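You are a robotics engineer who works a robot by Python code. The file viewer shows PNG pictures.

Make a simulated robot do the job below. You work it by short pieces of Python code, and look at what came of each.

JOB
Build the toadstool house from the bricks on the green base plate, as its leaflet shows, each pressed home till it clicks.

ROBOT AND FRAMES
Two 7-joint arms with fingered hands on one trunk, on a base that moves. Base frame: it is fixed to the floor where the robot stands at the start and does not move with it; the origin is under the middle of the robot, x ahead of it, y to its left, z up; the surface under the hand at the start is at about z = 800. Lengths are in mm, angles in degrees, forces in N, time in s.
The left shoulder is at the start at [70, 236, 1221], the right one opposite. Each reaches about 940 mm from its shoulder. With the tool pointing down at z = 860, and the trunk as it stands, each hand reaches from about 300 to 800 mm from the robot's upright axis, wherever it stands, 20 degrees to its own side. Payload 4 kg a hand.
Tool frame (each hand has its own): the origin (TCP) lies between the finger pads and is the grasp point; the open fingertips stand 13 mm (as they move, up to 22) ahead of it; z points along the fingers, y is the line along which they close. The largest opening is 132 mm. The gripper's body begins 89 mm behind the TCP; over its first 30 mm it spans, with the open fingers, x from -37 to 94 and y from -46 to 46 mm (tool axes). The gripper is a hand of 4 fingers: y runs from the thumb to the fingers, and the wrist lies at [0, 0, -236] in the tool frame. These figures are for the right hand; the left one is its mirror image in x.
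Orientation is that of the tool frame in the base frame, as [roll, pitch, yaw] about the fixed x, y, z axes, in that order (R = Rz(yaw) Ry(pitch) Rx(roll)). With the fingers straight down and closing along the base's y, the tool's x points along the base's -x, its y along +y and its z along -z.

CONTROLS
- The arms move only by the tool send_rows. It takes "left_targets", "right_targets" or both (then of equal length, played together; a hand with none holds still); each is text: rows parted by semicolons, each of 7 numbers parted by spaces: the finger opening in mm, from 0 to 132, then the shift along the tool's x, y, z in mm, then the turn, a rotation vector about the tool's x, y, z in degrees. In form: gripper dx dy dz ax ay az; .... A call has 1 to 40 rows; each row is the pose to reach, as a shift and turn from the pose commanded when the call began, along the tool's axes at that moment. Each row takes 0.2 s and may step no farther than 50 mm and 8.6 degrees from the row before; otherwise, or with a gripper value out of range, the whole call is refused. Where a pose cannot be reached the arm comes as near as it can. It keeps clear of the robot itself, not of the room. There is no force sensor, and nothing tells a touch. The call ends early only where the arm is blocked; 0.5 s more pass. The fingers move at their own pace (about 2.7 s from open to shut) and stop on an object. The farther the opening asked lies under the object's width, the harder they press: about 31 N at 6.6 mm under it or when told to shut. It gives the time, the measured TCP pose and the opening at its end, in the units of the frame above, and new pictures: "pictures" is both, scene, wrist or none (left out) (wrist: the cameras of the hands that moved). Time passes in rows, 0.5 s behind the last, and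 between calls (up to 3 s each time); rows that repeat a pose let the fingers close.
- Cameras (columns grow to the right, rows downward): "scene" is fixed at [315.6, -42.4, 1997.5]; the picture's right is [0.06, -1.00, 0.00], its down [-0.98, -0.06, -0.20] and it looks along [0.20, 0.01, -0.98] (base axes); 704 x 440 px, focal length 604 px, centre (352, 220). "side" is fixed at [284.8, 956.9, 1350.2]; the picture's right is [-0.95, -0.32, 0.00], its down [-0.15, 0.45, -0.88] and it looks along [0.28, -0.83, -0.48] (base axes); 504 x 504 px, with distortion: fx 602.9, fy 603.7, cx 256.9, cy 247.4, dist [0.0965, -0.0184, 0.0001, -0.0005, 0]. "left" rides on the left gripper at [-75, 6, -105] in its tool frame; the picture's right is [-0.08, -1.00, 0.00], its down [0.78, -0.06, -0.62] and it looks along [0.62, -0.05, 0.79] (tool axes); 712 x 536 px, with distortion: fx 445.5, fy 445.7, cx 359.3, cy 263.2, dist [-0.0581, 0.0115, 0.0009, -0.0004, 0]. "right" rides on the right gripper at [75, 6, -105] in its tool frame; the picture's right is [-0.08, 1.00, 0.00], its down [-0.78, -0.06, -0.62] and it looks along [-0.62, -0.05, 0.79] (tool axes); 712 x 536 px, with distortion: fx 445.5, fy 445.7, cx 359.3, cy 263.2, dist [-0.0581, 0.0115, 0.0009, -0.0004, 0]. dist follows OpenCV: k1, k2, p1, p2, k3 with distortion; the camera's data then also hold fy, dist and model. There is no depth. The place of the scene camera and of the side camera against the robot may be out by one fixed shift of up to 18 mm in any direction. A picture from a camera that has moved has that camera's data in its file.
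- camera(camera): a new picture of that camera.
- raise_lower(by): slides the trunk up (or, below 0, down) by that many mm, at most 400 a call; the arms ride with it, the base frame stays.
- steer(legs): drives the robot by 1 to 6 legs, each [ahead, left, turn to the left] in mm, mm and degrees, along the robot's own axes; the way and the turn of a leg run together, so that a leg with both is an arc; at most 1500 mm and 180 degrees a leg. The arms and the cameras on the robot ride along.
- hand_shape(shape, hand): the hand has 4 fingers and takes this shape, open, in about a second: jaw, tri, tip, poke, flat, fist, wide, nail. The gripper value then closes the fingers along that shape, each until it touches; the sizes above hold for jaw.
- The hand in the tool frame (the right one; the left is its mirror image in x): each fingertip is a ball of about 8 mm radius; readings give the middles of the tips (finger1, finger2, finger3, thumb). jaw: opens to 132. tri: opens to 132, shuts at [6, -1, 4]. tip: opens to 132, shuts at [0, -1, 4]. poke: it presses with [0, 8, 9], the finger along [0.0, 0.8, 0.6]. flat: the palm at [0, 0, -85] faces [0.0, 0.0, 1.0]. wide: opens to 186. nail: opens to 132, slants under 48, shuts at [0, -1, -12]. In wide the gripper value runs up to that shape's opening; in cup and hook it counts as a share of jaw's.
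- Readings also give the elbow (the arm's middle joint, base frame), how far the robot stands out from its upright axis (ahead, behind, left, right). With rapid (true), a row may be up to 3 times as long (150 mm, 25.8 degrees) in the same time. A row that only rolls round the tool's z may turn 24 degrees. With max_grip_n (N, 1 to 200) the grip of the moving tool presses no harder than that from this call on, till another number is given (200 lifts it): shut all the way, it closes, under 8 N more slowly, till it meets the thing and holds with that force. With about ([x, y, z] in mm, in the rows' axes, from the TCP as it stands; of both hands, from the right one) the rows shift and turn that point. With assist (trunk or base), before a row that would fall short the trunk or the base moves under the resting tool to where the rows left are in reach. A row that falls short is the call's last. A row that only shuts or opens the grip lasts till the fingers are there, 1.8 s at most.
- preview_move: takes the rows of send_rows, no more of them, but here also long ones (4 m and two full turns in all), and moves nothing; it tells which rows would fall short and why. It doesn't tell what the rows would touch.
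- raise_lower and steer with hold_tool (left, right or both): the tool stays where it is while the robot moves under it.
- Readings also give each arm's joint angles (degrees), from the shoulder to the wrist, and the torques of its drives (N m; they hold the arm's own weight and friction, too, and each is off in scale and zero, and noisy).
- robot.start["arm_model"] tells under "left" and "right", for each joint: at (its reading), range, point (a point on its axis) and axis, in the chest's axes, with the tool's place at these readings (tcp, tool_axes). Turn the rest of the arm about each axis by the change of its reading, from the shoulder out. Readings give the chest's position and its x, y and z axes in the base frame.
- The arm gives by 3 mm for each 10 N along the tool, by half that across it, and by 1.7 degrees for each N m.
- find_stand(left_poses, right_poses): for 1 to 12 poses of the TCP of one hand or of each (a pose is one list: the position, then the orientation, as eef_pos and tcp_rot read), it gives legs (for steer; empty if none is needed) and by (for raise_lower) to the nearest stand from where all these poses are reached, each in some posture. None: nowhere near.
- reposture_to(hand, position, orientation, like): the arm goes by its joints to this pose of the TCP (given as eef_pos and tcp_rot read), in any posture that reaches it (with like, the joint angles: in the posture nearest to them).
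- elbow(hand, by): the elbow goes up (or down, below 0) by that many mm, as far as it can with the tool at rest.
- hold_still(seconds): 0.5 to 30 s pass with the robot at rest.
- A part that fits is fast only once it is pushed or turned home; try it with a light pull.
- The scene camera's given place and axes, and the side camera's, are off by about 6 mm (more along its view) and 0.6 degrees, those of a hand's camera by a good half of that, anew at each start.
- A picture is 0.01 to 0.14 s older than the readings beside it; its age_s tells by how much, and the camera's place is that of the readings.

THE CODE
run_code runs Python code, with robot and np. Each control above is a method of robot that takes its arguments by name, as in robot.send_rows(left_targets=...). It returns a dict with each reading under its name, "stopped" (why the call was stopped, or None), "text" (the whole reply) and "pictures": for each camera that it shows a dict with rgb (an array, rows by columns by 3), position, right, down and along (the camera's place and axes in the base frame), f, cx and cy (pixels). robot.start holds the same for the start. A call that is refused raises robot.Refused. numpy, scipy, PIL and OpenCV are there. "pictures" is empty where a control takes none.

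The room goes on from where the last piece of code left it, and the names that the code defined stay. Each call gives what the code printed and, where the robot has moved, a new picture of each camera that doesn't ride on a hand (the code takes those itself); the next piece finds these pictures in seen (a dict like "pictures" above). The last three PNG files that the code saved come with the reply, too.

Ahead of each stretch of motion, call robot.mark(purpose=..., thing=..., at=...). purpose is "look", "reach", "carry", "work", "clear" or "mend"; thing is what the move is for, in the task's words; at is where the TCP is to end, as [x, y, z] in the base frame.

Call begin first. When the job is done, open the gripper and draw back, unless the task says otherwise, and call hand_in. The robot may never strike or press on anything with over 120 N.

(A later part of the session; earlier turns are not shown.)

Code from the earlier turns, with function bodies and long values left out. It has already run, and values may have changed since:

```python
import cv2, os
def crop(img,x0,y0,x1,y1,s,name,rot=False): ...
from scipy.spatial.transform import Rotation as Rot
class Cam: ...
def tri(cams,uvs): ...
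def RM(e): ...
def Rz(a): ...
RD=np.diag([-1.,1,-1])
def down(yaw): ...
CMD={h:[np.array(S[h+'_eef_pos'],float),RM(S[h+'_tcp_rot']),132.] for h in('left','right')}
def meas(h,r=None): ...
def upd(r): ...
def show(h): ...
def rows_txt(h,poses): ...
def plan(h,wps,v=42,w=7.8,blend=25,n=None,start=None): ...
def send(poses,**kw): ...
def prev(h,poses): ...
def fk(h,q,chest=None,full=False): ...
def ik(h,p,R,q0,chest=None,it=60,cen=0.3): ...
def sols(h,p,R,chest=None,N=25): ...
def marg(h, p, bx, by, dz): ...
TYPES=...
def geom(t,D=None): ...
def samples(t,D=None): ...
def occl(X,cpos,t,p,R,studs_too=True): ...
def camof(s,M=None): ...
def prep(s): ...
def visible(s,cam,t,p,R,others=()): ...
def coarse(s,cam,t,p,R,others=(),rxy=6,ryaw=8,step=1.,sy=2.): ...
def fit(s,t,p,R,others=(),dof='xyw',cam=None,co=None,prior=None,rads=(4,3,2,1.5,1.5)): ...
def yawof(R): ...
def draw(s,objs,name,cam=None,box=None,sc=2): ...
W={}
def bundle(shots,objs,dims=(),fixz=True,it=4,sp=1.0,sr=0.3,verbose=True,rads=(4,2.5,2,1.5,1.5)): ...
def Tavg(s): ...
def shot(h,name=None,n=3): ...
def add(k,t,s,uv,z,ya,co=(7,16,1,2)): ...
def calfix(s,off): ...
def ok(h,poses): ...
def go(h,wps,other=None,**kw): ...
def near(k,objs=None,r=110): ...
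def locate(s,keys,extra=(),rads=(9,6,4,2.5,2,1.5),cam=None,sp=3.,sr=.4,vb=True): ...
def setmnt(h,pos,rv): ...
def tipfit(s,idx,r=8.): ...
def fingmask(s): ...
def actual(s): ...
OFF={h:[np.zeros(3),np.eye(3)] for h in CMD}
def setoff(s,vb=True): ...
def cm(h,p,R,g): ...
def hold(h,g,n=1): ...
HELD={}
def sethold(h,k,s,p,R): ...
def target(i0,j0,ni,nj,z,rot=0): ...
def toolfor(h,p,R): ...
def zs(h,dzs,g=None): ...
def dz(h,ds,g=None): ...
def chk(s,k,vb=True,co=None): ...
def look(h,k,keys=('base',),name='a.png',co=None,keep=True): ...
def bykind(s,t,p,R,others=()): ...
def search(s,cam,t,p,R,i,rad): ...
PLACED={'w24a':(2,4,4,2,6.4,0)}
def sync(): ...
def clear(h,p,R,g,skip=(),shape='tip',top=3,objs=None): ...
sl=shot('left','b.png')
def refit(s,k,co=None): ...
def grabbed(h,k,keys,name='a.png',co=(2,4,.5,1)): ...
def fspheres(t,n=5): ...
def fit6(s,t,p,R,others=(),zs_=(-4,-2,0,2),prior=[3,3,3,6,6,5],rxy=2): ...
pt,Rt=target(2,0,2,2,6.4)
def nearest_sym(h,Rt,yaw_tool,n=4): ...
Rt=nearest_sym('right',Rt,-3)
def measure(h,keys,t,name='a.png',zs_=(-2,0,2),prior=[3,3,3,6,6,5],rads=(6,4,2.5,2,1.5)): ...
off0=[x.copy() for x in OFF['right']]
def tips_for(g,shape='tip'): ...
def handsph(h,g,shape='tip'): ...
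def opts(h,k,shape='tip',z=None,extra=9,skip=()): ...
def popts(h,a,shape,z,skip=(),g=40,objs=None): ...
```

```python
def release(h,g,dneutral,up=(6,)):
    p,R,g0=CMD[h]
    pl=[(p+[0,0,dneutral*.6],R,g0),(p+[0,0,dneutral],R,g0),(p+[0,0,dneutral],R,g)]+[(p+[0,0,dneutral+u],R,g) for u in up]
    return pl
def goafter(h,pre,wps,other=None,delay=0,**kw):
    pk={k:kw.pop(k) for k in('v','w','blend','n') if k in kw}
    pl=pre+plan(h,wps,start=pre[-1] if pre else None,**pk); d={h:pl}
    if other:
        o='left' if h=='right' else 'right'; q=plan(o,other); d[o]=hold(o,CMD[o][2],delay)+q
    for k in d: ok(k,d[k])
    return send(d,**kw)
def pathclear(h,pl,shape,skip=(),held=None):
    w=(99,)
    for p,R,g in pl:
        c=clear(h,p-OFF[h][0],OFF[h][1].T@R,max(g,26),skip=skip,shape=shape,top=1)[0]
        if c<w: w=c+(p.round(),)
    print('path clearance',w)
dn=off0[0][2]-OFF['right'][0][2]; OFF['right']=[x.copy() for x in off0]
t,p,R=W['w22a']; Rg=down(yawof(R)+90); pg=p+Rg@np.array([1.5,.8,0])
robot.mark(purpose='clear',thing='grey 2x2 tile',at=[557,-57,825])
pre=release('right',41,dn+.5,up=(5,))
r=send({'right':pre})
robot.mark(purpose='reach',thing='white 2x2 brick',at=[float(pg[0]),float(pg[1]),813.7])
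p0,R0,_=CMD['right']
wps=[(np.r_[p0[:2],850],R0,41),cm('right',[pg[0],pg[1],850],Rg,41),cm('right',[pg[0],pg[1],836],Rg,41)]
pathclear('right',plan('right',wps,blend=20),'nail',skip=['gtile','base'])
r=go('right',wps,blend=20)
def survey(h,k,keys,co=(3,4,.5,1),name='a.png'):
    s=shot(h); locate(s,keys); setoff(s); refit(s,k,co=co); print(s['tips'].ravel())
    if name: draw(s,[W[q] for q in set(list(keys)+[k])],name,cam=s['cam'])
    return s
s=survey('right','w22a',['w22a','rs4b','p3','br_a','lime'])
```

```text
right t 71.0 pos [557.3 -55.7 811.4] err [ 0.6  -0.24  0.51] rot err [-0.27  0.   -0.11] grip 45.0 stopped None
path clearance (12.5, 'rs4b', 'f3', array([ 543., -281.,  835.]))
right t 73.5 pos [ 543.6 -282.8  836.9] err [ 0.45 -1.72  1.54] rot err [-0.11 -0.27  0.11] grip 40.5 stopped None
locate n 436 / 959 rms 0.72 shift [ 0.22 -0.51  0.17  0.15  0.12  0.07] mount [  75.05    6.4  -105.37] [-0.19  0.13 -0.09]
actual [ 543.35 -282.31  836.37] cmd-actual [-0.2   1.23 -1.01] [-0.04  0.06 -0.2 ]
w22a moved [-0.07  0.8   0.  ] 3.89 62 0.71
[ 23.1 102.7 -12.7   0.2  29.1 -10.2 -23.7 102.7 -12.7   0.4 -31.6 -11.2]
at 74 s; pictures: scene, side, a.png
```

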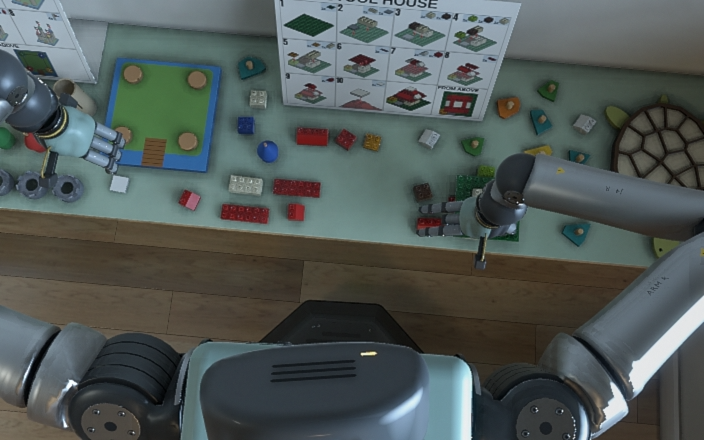

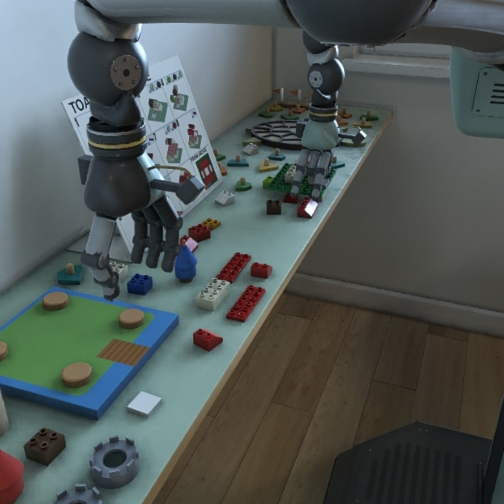

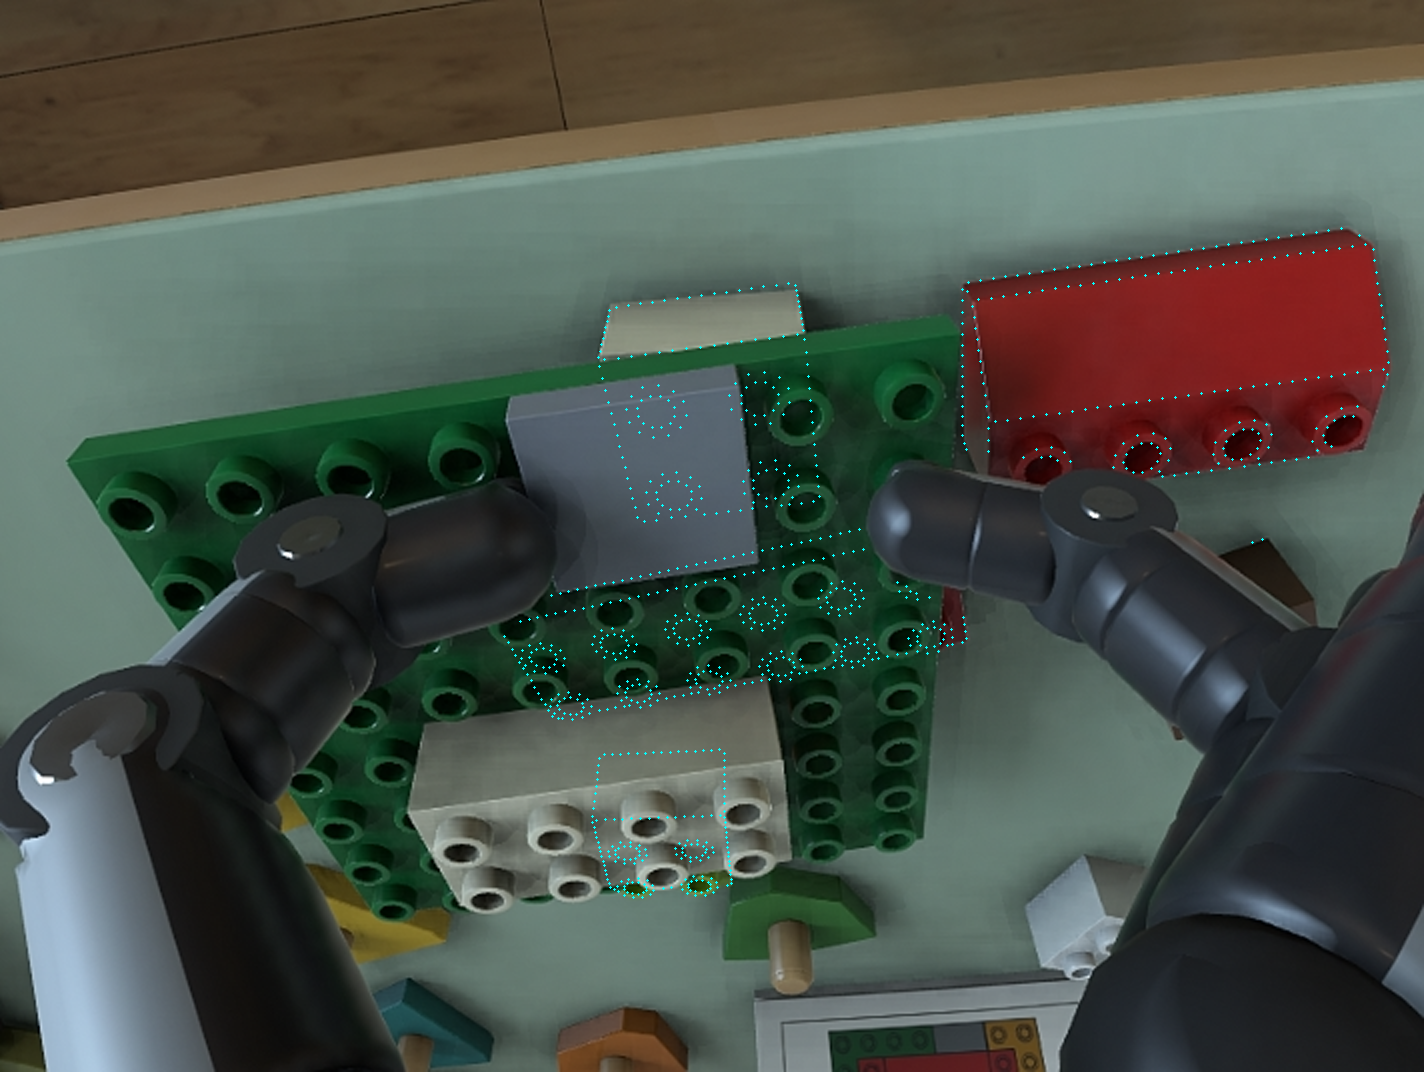

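```python
W['w22a'][1:]=[np.array([544.97,-282.97,800.]),Rz(-93.82)]
BASE0=[W['base'][1].copy(),W['base'][2].copy()]
c=s['cam']
uv=np.array([[137,512],[244,494],[353,478],[465,459],[800,414],[912,397],[185,596],[395,909],[897,841],[903,697],[362,715]])/2-.25
ij=np.array([[7,0],[6,0],[5,0],[4,0],[1,0],[0,0],[7,1],[7,7],[0,7],[0,3],[6,3]])
Xo=np.c_[(ij-3.5)*16,np.full(len(ij),10.55)]
okk,rv,tv=cv2.solvePnP(Xo,uv,c.K,c.d,flags=cv2.SOLVEPNP_IPPE)
Rp=c.R@cv2.Rodrigues(rv)[0]; pp=c.pos+c.R@tv.ravel(); print(pp,Rot.from_matrix(Rp).as_euler('xyz',degrees=True),np.abs(c.proj(Xo@Rp.T+pp)-uv).max())
pp,Rp,inf=fit(s,'base',pp,Rp,cam=c,dof='xyzuvw'); print(pp,Rot.from_matrix(Rp).as_euler('xyz',degrees=True),inf['n'],inf['rms'])
pa,Ra=actual(s)
for t_ in s['tips']: print('tip in plate frame',Rp.T@(pa+Ra@t_-pp))
ob=[['base',pp,Rp]]+[[W[k][0],pp+Rp@(BASE0[1].T@(W[k][1]-BASE0[0])),Rp] for k in PLACED]
draw(s,ob,'a.png',cam=c)
crop(s['p']['rgb'],200,200,340,330,9,'b.png')
sd=shot('side'); crop(sd['p']['rgb'],240,130,370,230,10,'c.png')
```

```text
[ 589.68 -311.17  827.4 ] [  0.8   -2.74 -91.7 ] 21.96190253714815
[ 588.99 -311.43  826.54] [ -0.61  -5.25 -92.1 ] 1017 0.58
tip in plate frame [-128.01  -67.62   33.87]
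tip in plate frame [-54.43 -46.44  24.69]
tip in plate frame [-126.86  -20.84   34.33]
tip in plate frame [  6.07 -48.09  19.98]
at 74 s; pictures: a.png, b.png, c.png
```

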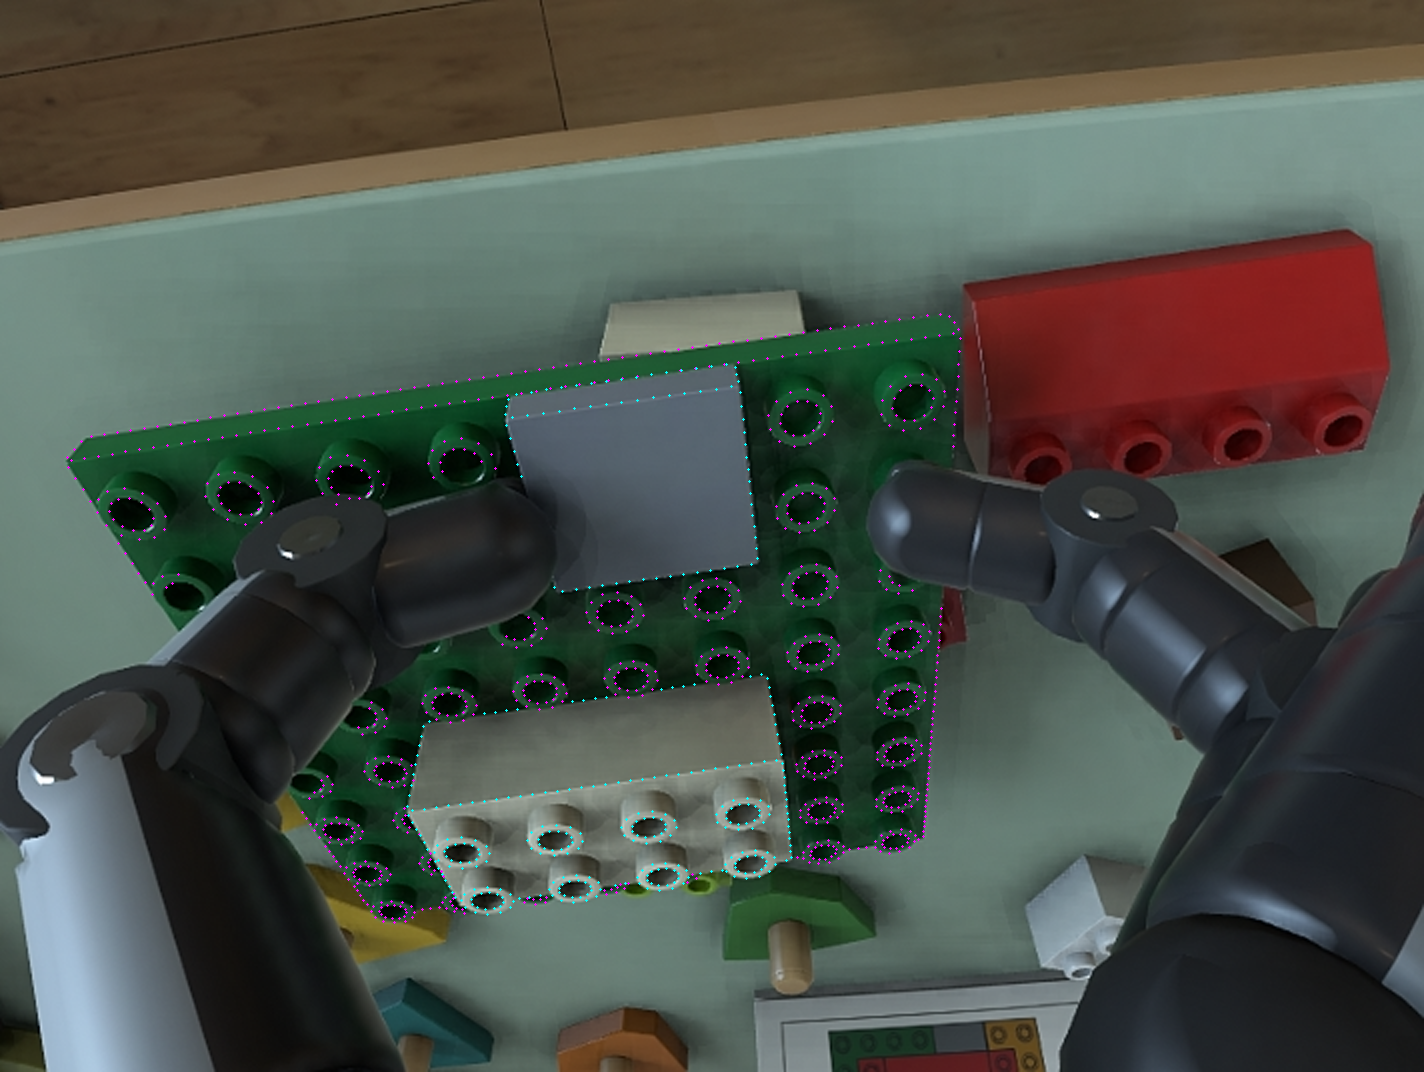

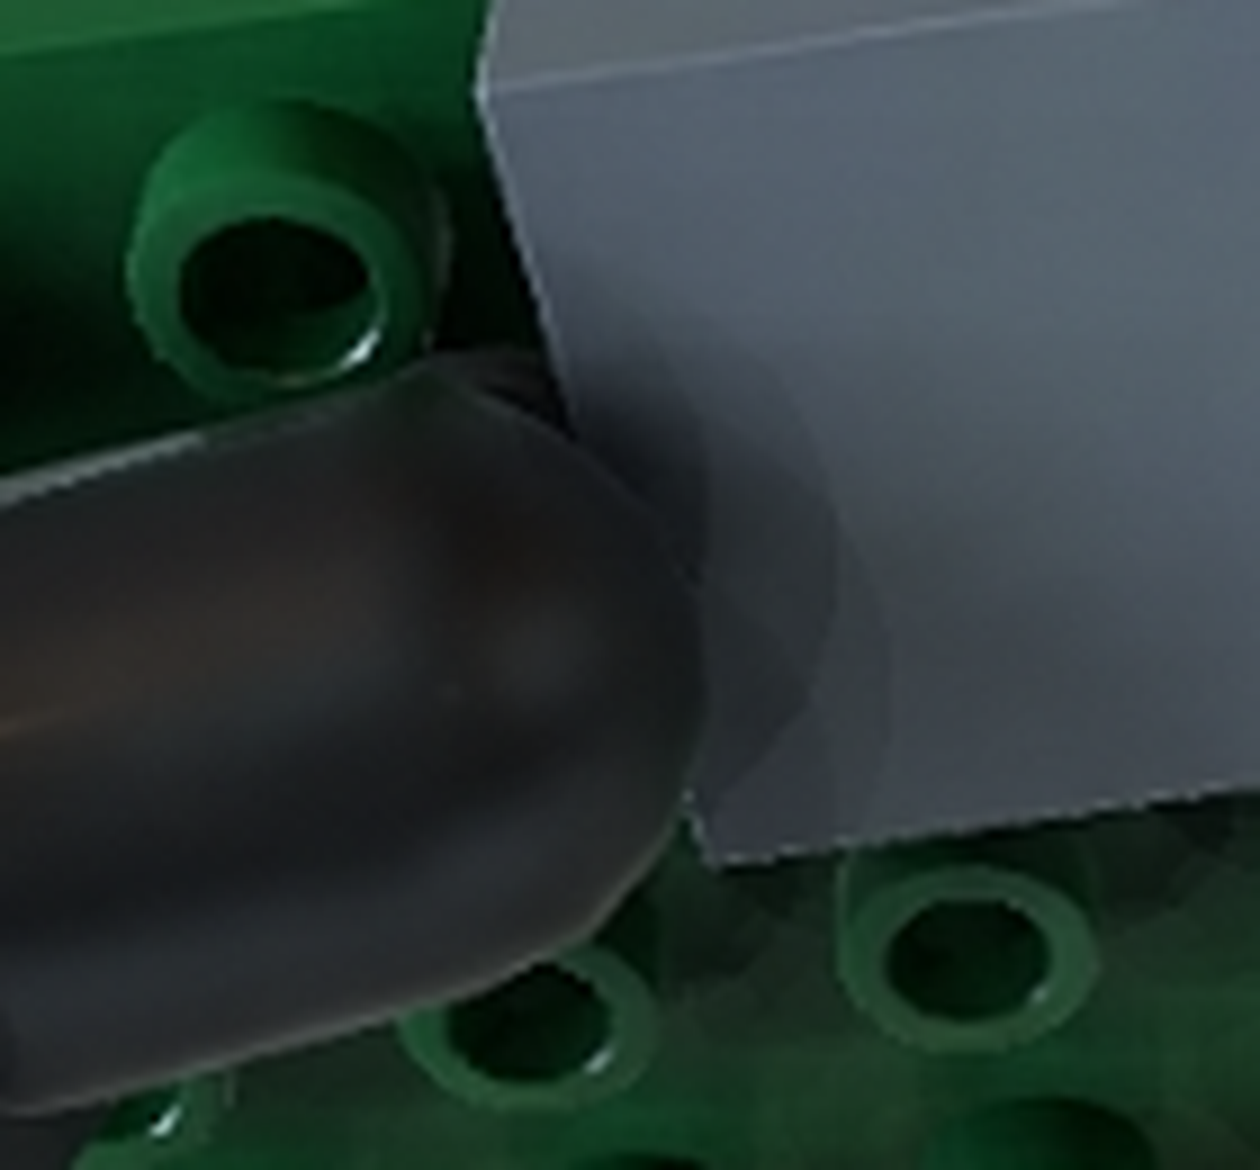

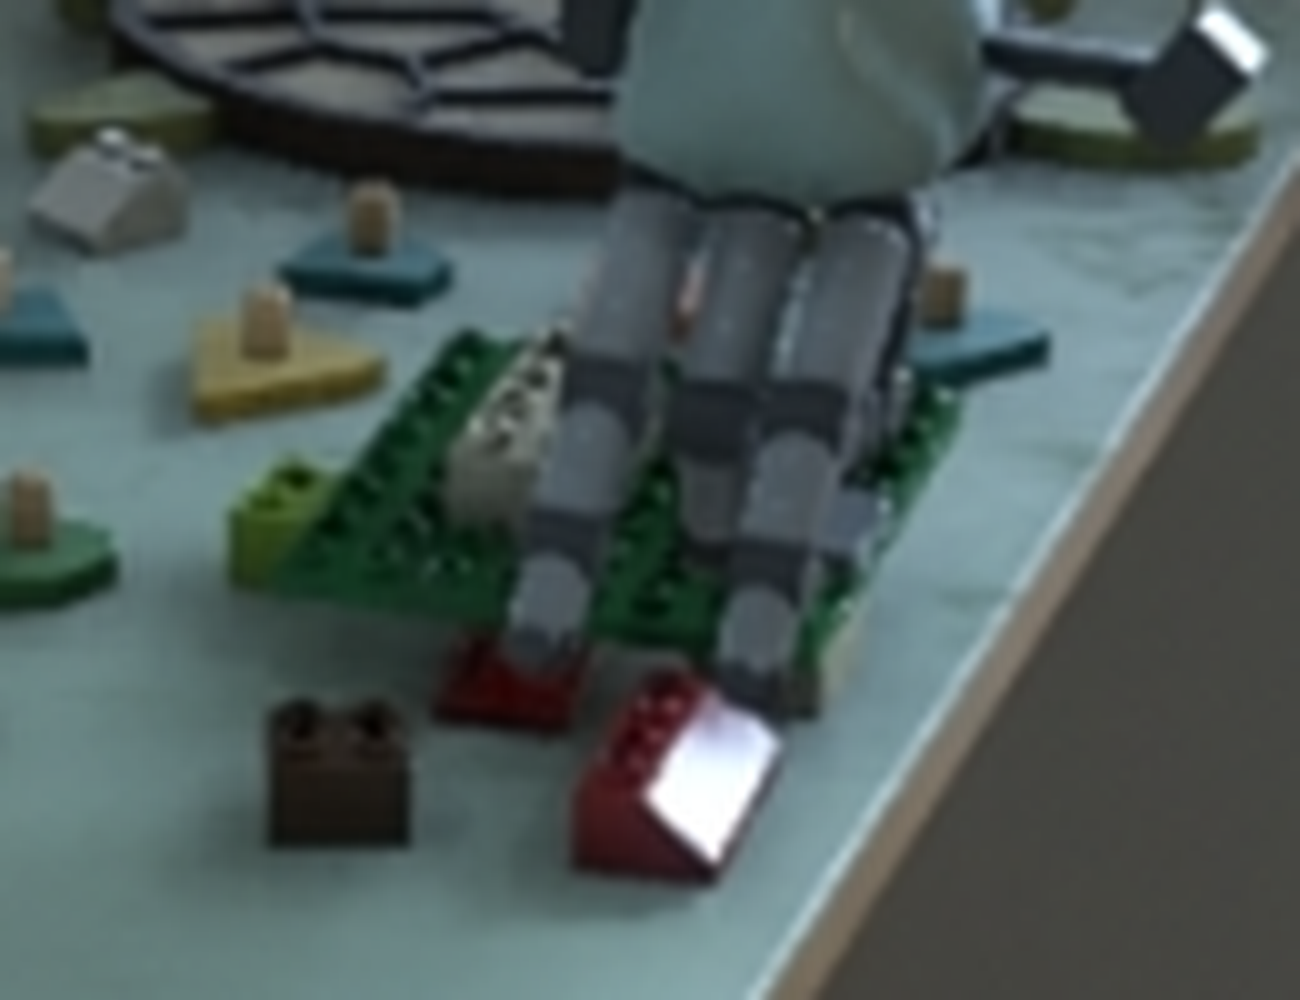

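```python
sethold('right','base',s,pp,Rp)
pt,Rt=BASE0[0].copy(),BASE0[1].copy()
ph,Rh=toolfor('right',pt,Rt); print(ph,Rot.from_matrix(Rh@RD).as_rotvec(degrees=True))
robot.mark(purpose='mend',thing='green base plate (set it back in its place)',at=[float(v) for v in ph])
p0,R0,g=CMD['right']
r=go('right',[(p0+[0,0,16],R0,g),cm('right',ph+[0,0,42],Rh,g),cm('right',ph+[0,0,6],Rh,g)],v=24,w=3,blend=12)
s=shot('right'); locate(s,['yel','r22','br_a','ws1','rs4b','rs4a']); setoff(s); pa,Ra=actual(s); _,pb,Rb=HELD['right']
pp,Rp,inf=fit(s,'base',pa+Ra@pb,Ra@Rb,cam=s['cam'],dof='xyzuvw',rads=(8,6,4,3,2,1.5)); print(pp,Rot.from_matrix(Rp).as_euler('xyz',degrees=True),inf['n'],inf['rms'])
draw(s,[['base',pp,Rp]]+[W[k] for k in('yel','r22','br_a','ws1','rs4b')],'a.png',cam=s['cam'])
```

```text
in hand [-47.33 -26.29   9.84] tilt/yaw [ -0.7   -5.38 -88.58]
[558.77 -48.07 811.81] [ 5.37 -0.77 -4.33]
right t 76.9 pos [558.  -48.6 816.3] err [-0.57 -1.76 -0.49] rot err [-0.25  0.02 -0.24] grip 40.5 stopped None
locate n 351 / 381 rms 0.41 shift [ 0.38 -0.08  0.19  0.06  0.06 -0.05] mount [  74.91    6.87 -105.39] [-0.1   0.06  0.04]
actual [558.28 -47.89 816.58] cmd-actual [0.29 1.06 0.21] [ 0.16 -0.15  0.19]
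[603.57 -76.47 805.4 ] [ -0.18  -0.75 -93.24] 998 0.61
at 77 s; pictures: scene, side, a.png
```

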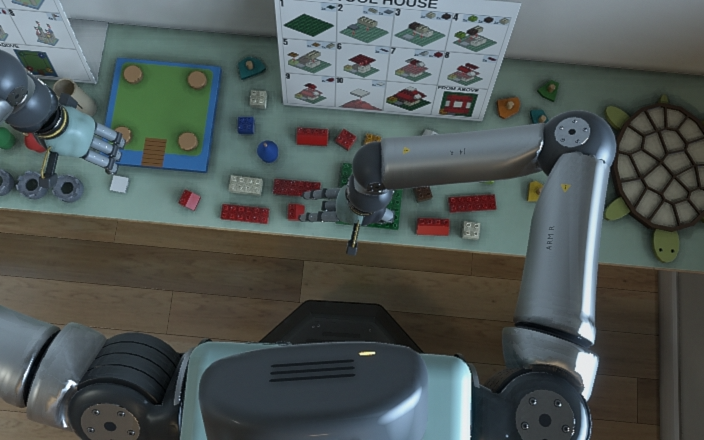

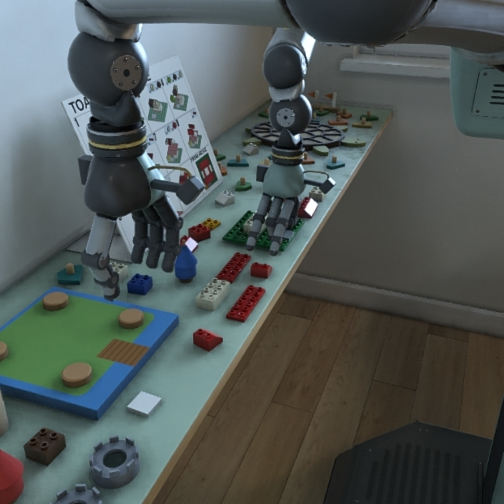

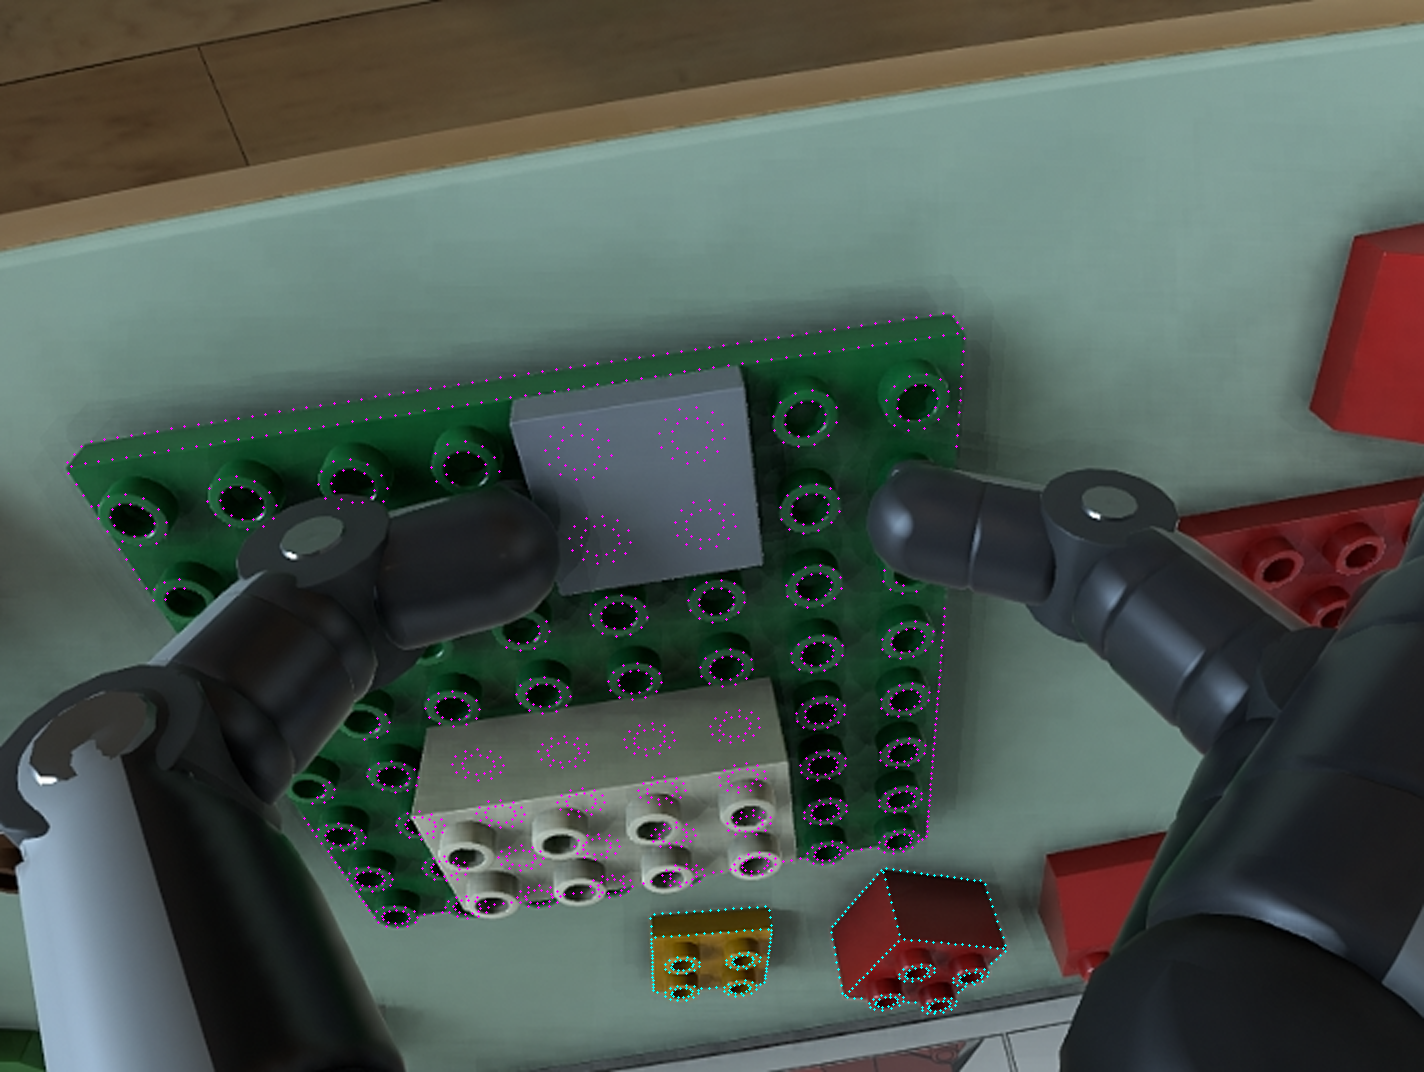

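```python
sethold('right','base',s,pp,Rp)
ph,Rh=toolfor('right',np.r_[pp[:2],800.],Rz(yawof(Rp)))
W['base'][1:]=[np.r_[pp[:2],800.],Rz(yawof(Rp))]; sync()
locate(sl,['wtile','br_b','rs2b','w24b']); setoff(sl)
pb_=W['w24a'][1]; yaL=yawof(W['base'][2])+180; RL=down(yaL); gL=120
pL=pb_-RL@np.array([0,68.3,0])
print(pL,clear('left',np.r_[pL[:2],840],RL,gL,skip=['w24a'],shape='jaw'))
def hh(pl,Rl,gl,shl,pr,Rr,gr,shr):
    A,ra,la=handsph('left',gl,shl); B,rb,lb=handsph('right',gr,shr); D=np.linalg.norm((A@Rl.T+pl)[:,None]-(B@Rr.T+pr)[None],axis=2)-ra[:,None]-rb[None]
    i,j=np.unravel_index(D.argmin(),D.shape); return round(D.min(),1),la[i],lb[j]
wl=[cm('left',[690,120,950],down(100),gL),cm('left',[pL[0],pL[1],905],RL,gL),cm('left',[pL[0],pL[1],853],RL,gL)]
pl=plan('left',wl); print([hh(p,R,g,'jaw',ph,Rh,41,'nail')[0] for p,R,g in pl]); pathclear('left',pl,'jaw')
ok('left',pl)
robot.mark(purpose='mend',thing='green base plate (hold it down with the left hand)',at=[float(pL[0]),float(pL[1]),843])
pr=plan('right',[cm('right',ph,Rh,41)],v=2)
r=send({'left':pl,'right':pr})
s=shot('left'); locate(s,['yel','ws1','br_a','lime','base']); setoff(s); print(s['tips'])
draw(s,[W[k] for k in('base','w24a','yel','br_a','ws1')],'a.png',cam=s['cam'])
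```

```text
in hand [-47.43 -25.67   9.21] tilt/yaw [ -0.69  -5.92 -88.48]
locate n 506 / 553 rms 0.51 shift [-1.09  2.81  1.36 -0.27  0.09  0.14] mount [ -71.98    5.57 -101.26] [-0.08 -0.51 -0.04]
actual [605.75 423.02 991.57] cmd-actual [ 4.25 -3.02 -1.57] [ 0.31 -0.15  0.03]
[687.74 -81.23 806.4 ] [(16.5, 'base', 'f3'), (26.2, 'yel', 'th'), (33.9, 'leaflet', 'th')]
[np.float64(327.4), np.float64(293.3), np.float64(260.6), np.float64(229.8), np.float64(201.0), np.float64(173.8), np.float64(148.4), np.float64(125.8), np.float64(106.6), np.float64(86.9), np.float64(59.8), np.float64(35.3), np.float64(20.3), np.float64(16.0), np.float64(17.0), np.float64(21.4), np.float64(24.1)]
path clearance (10.4, 'w24a', 'f1', array([692., -84., 851.]))
left t 81.4 pos [689.6 -83.2 852.9] err [-2.39  1.05  1.47] rot err [-0.13 -0.07  0.11] grip 120.3 stopped None
right t 81.4 pos [560.2 -47.5 811.2] err [ 1.67 -0.52 -0.38] rot err [-0.41 -0.1  -0.24] grip 40.7 stopped None
locate n 1173 / 1272 rms 0.60 shift [-0.92  0.34  0.51  0.07 -0.2   0.19] mount [ -70.79    9.14 -100.41] [ 0.4  -0.54 -0.09]
actual [689.97 -82.93 853.1 ] cmd-actual [ 2.02 -1.32 -1.68] [ 0.03  0.25 -0.25]
[[-22.5  68.    5. ]
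 [ -0.7  68.    4.6]
 [ 23.3  68.    4.6]
 [ -0.1 -69.8   3.8]]
at 81 s; pictures: scene, side, a.png
```

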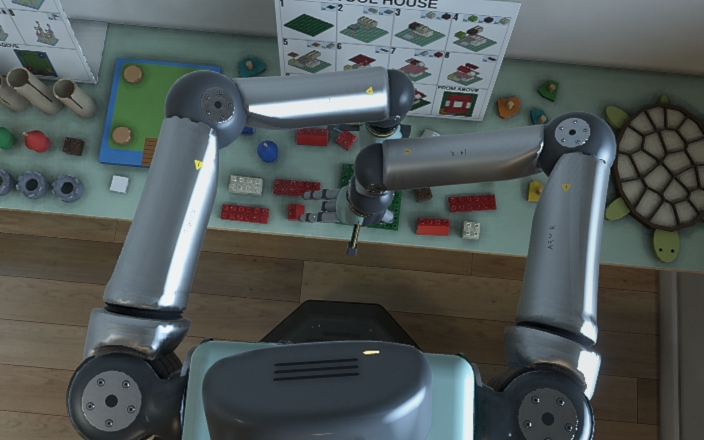

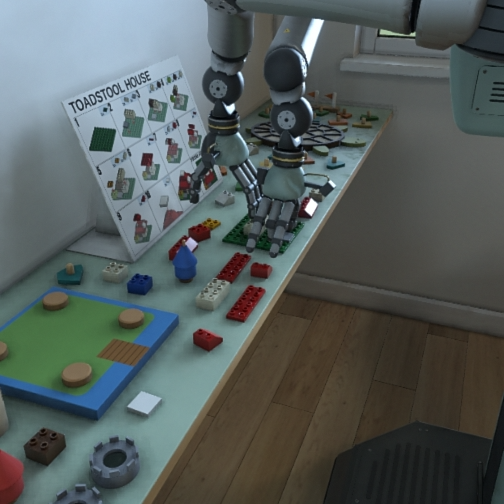

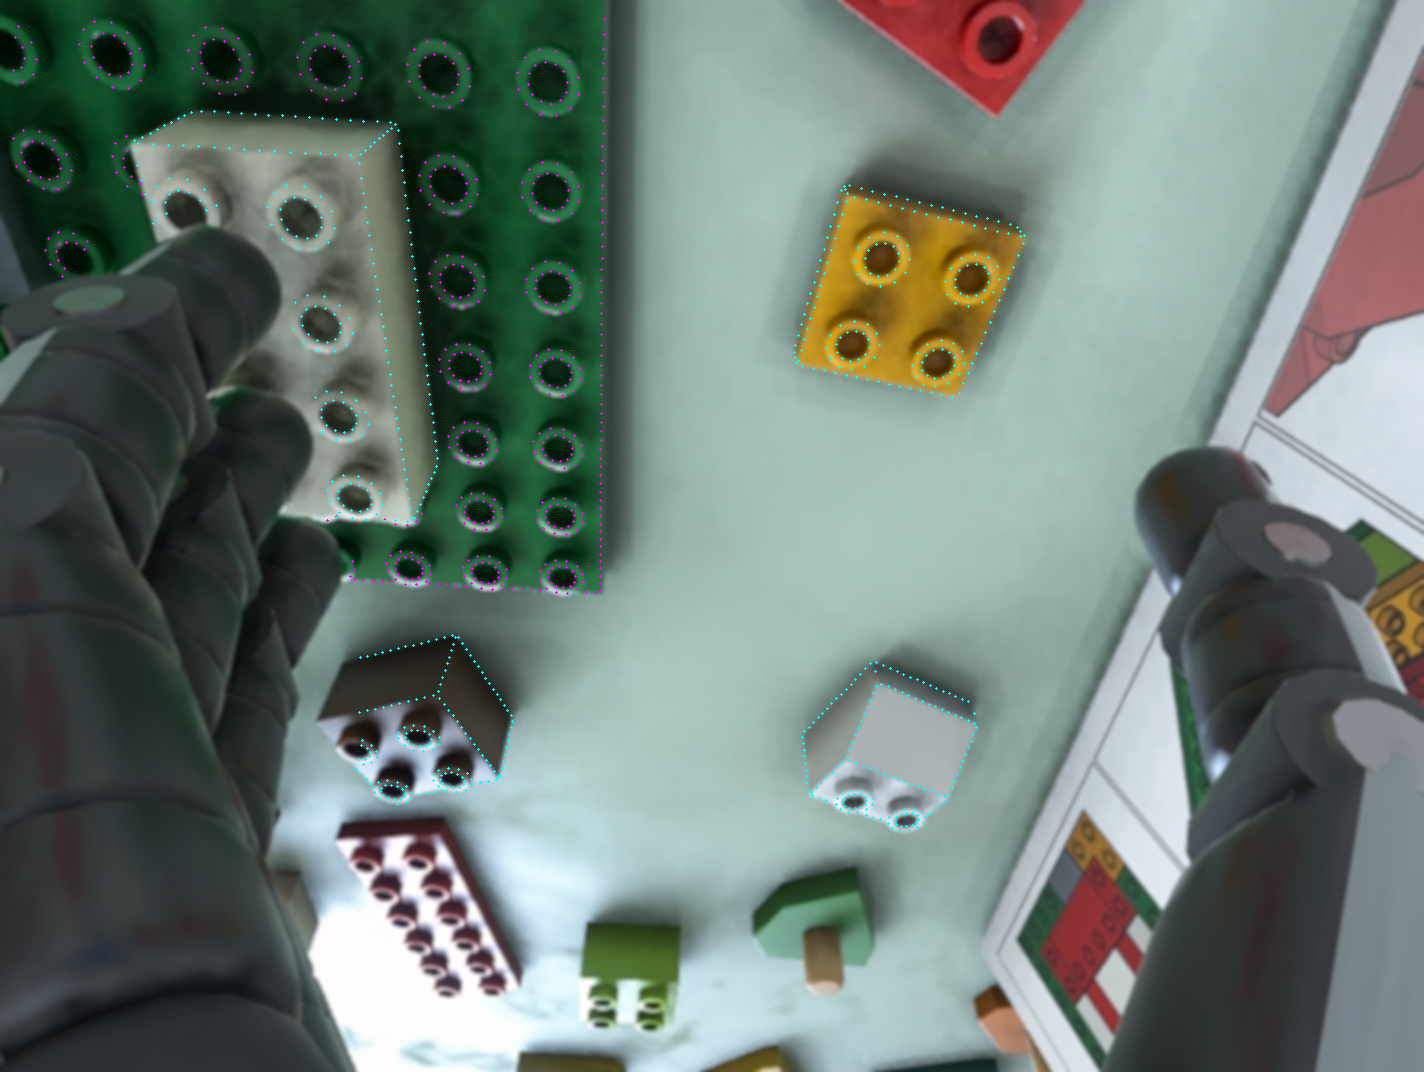

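```python
oL=[x.copy() for x in OFF['left']]
pl=[cm('left',[pL[0],pL[1],z],RL,gL) for z in(847,842,837,837,837,837,837)]
p0,R0,g=CMD['right']
pr=hold('right',41,4)+[(p0+[0,-.3*d,d],R0,41) for d in(3,6,9)]
r=send({'left':pl,'right':pr})
s=shot('right'); locate(s,['base','w24a','gtile'],rads=(10,7,4,2.5,2)); setoff(s); pa,Ra=actual(s)
for t_ in s['tips']: print('tip in plate frame',W['base'][2].T@(pa+Ra@t_-W['base'][1]))
draw(s,[W[k] for k in('base','w24a','gtile')],'a.png',cam=s['cam'])
```

```text
left t 83.3 pos [687.9 -82.7 840.4] err [-1.86 -0.15  5.08] rot err [-0.25  1.06  0.28] grip 120.6 stopped None
right t 83.3 pos [560.3 -50.7 820.9] err [ 1.77 -1.02  0.32] rot err [-0.21 -0.02 -0.14] grip 40.6 stopped None
locate n 1133 / 1359 rms 0.62 shift [ 0.3   4.09  0.38  0.18  0.01 -1.4 ] mount [  75.33   11.02 -105.16] [-0.21 -0.12  1.38]
actual [560.47 -47.82 820.79] cmd-actual [-1.94 -1.86 -0.2 ] [0.1  0.08 1.49]
tip in plate frame [-128.01  -63.07   43.87]
tip in plate frame [-54.03 -43.65  33.98]
tip in plate frame [-125.71  -16.33   44.48]
tip in plate frame [  5.57 -46.43  29.51]
at 83 s; pictures: scene, side, a.png
```

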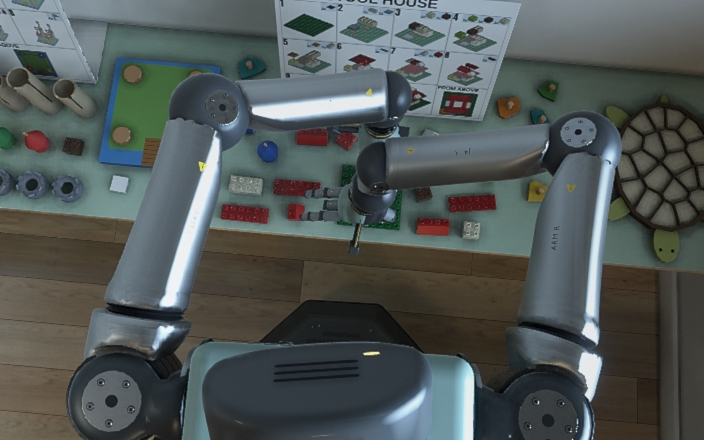

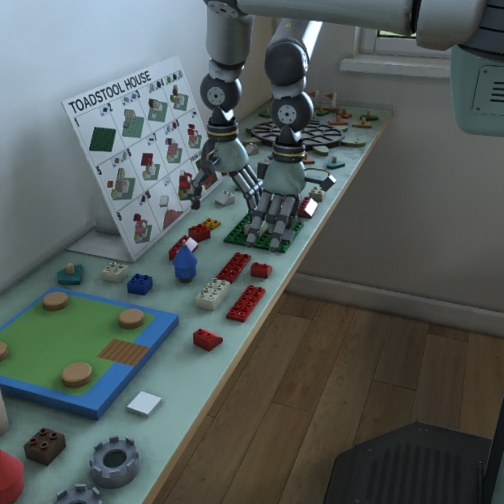

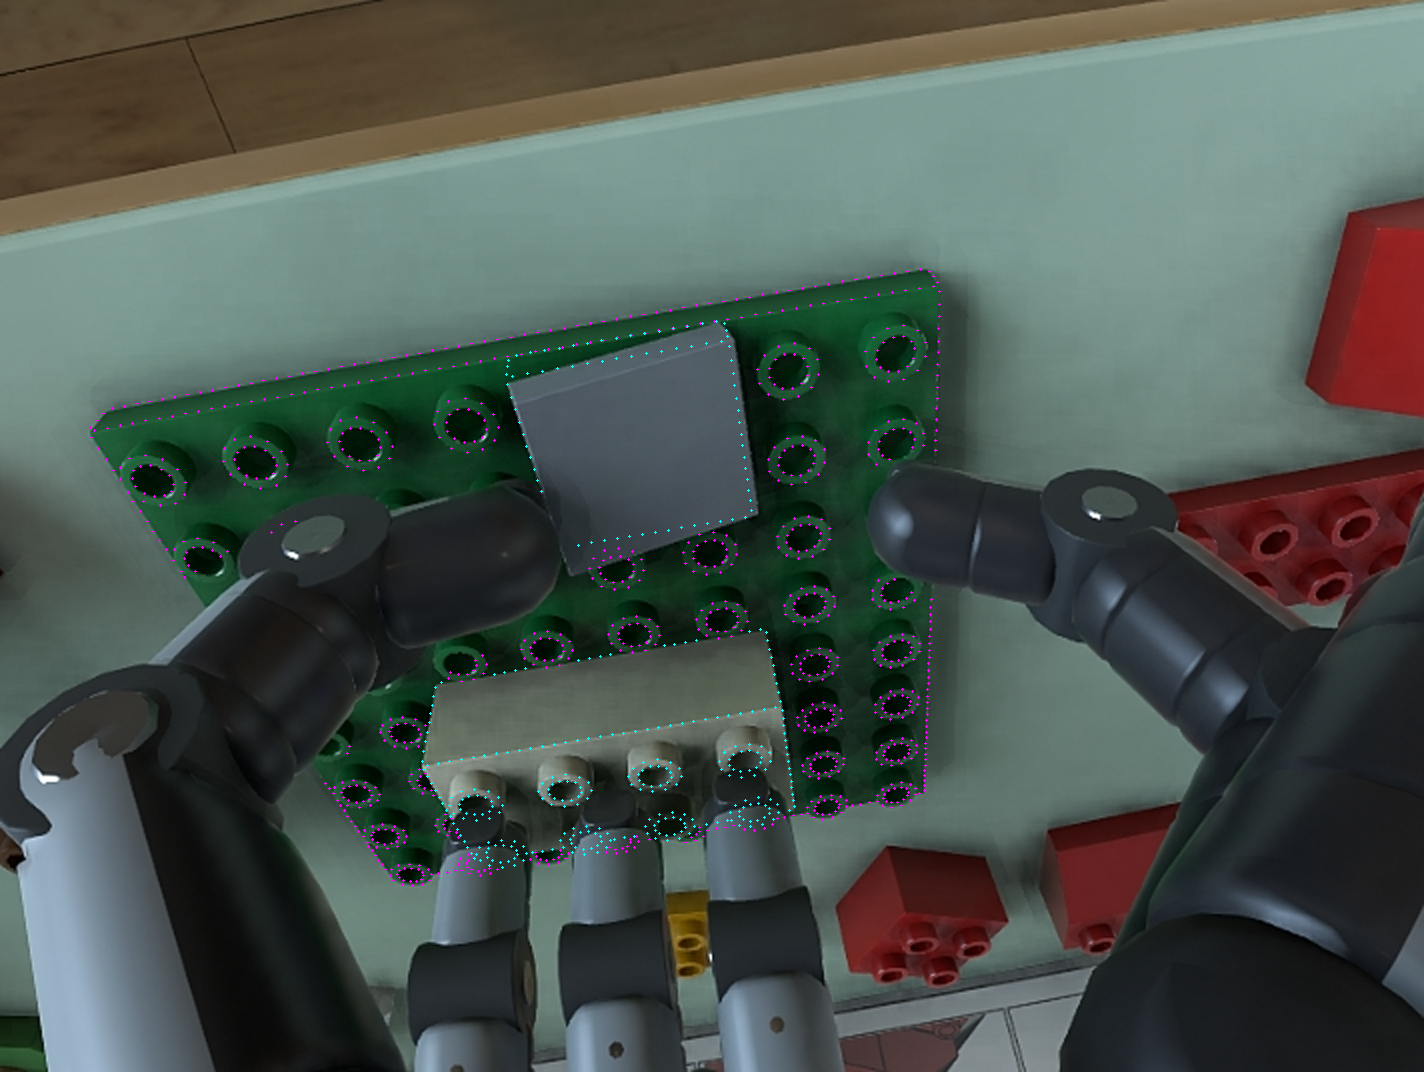

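```python
c=s['cam']; pB,RB=W['base'][1:]
uv=np.array([[520,399],[736,341],[759,514],[568,575],[509,383],[721,322]])/2-.25
a=15.78; Xo=np.array([[a,-a,6.3],[-a,-a,6.3],[-a,a,6.3],[a,a,6.3],[a,-a,0],[-a,-a,0]])
okk,rv,tv=cv2.solvePnP(Xo,uv,c.K,c.d,flags=cv2.SOLVEPNP_SQPNP)
Rp=c.R@cv2.Rodrigues(rv)[0]; pp=c.pos+c.R@tv.ravel()
pp,Rp,inf=fit(s,'t22',pp,Rp,cam=c,dof='xyzuvw'); print(RB.T@(pp-pB),Rot.from_matrix(RB.T@Rp).as_euler('xyz',degrees=True),inf['n'],inf['rms'])
print((Xo@Rp.T+pp-pB)@RB)
print('thumb in tile frame',Rp.T@(pa+Ra@s['tips'][3]-pp))
draw(s,[['t22',pp,Rp]],'a.png',cam=c,box=(200,140,420,330),sc=6)
sd=shot('side'); crop(sd['p']['rgb'],220,180,320,260,12,'c.png')
```

```text
[-15.86 -47.77  10.11] [ -1.15 -13.34   0.65] 75 0.21
[[ -1.85 -63.26  20.19]
 [-32.56 -63.61  12.91]
 [-32.77 -32.06  12.29]
 [ -2.07 -31.71  19.57]
 [ -0.4  -63.37  14.06]
 [-31.1  -63.72   6.78]]
thumb in tile frame [25.33  0.82 13.94]
at 83 s; pictures: a.png, c.png
```

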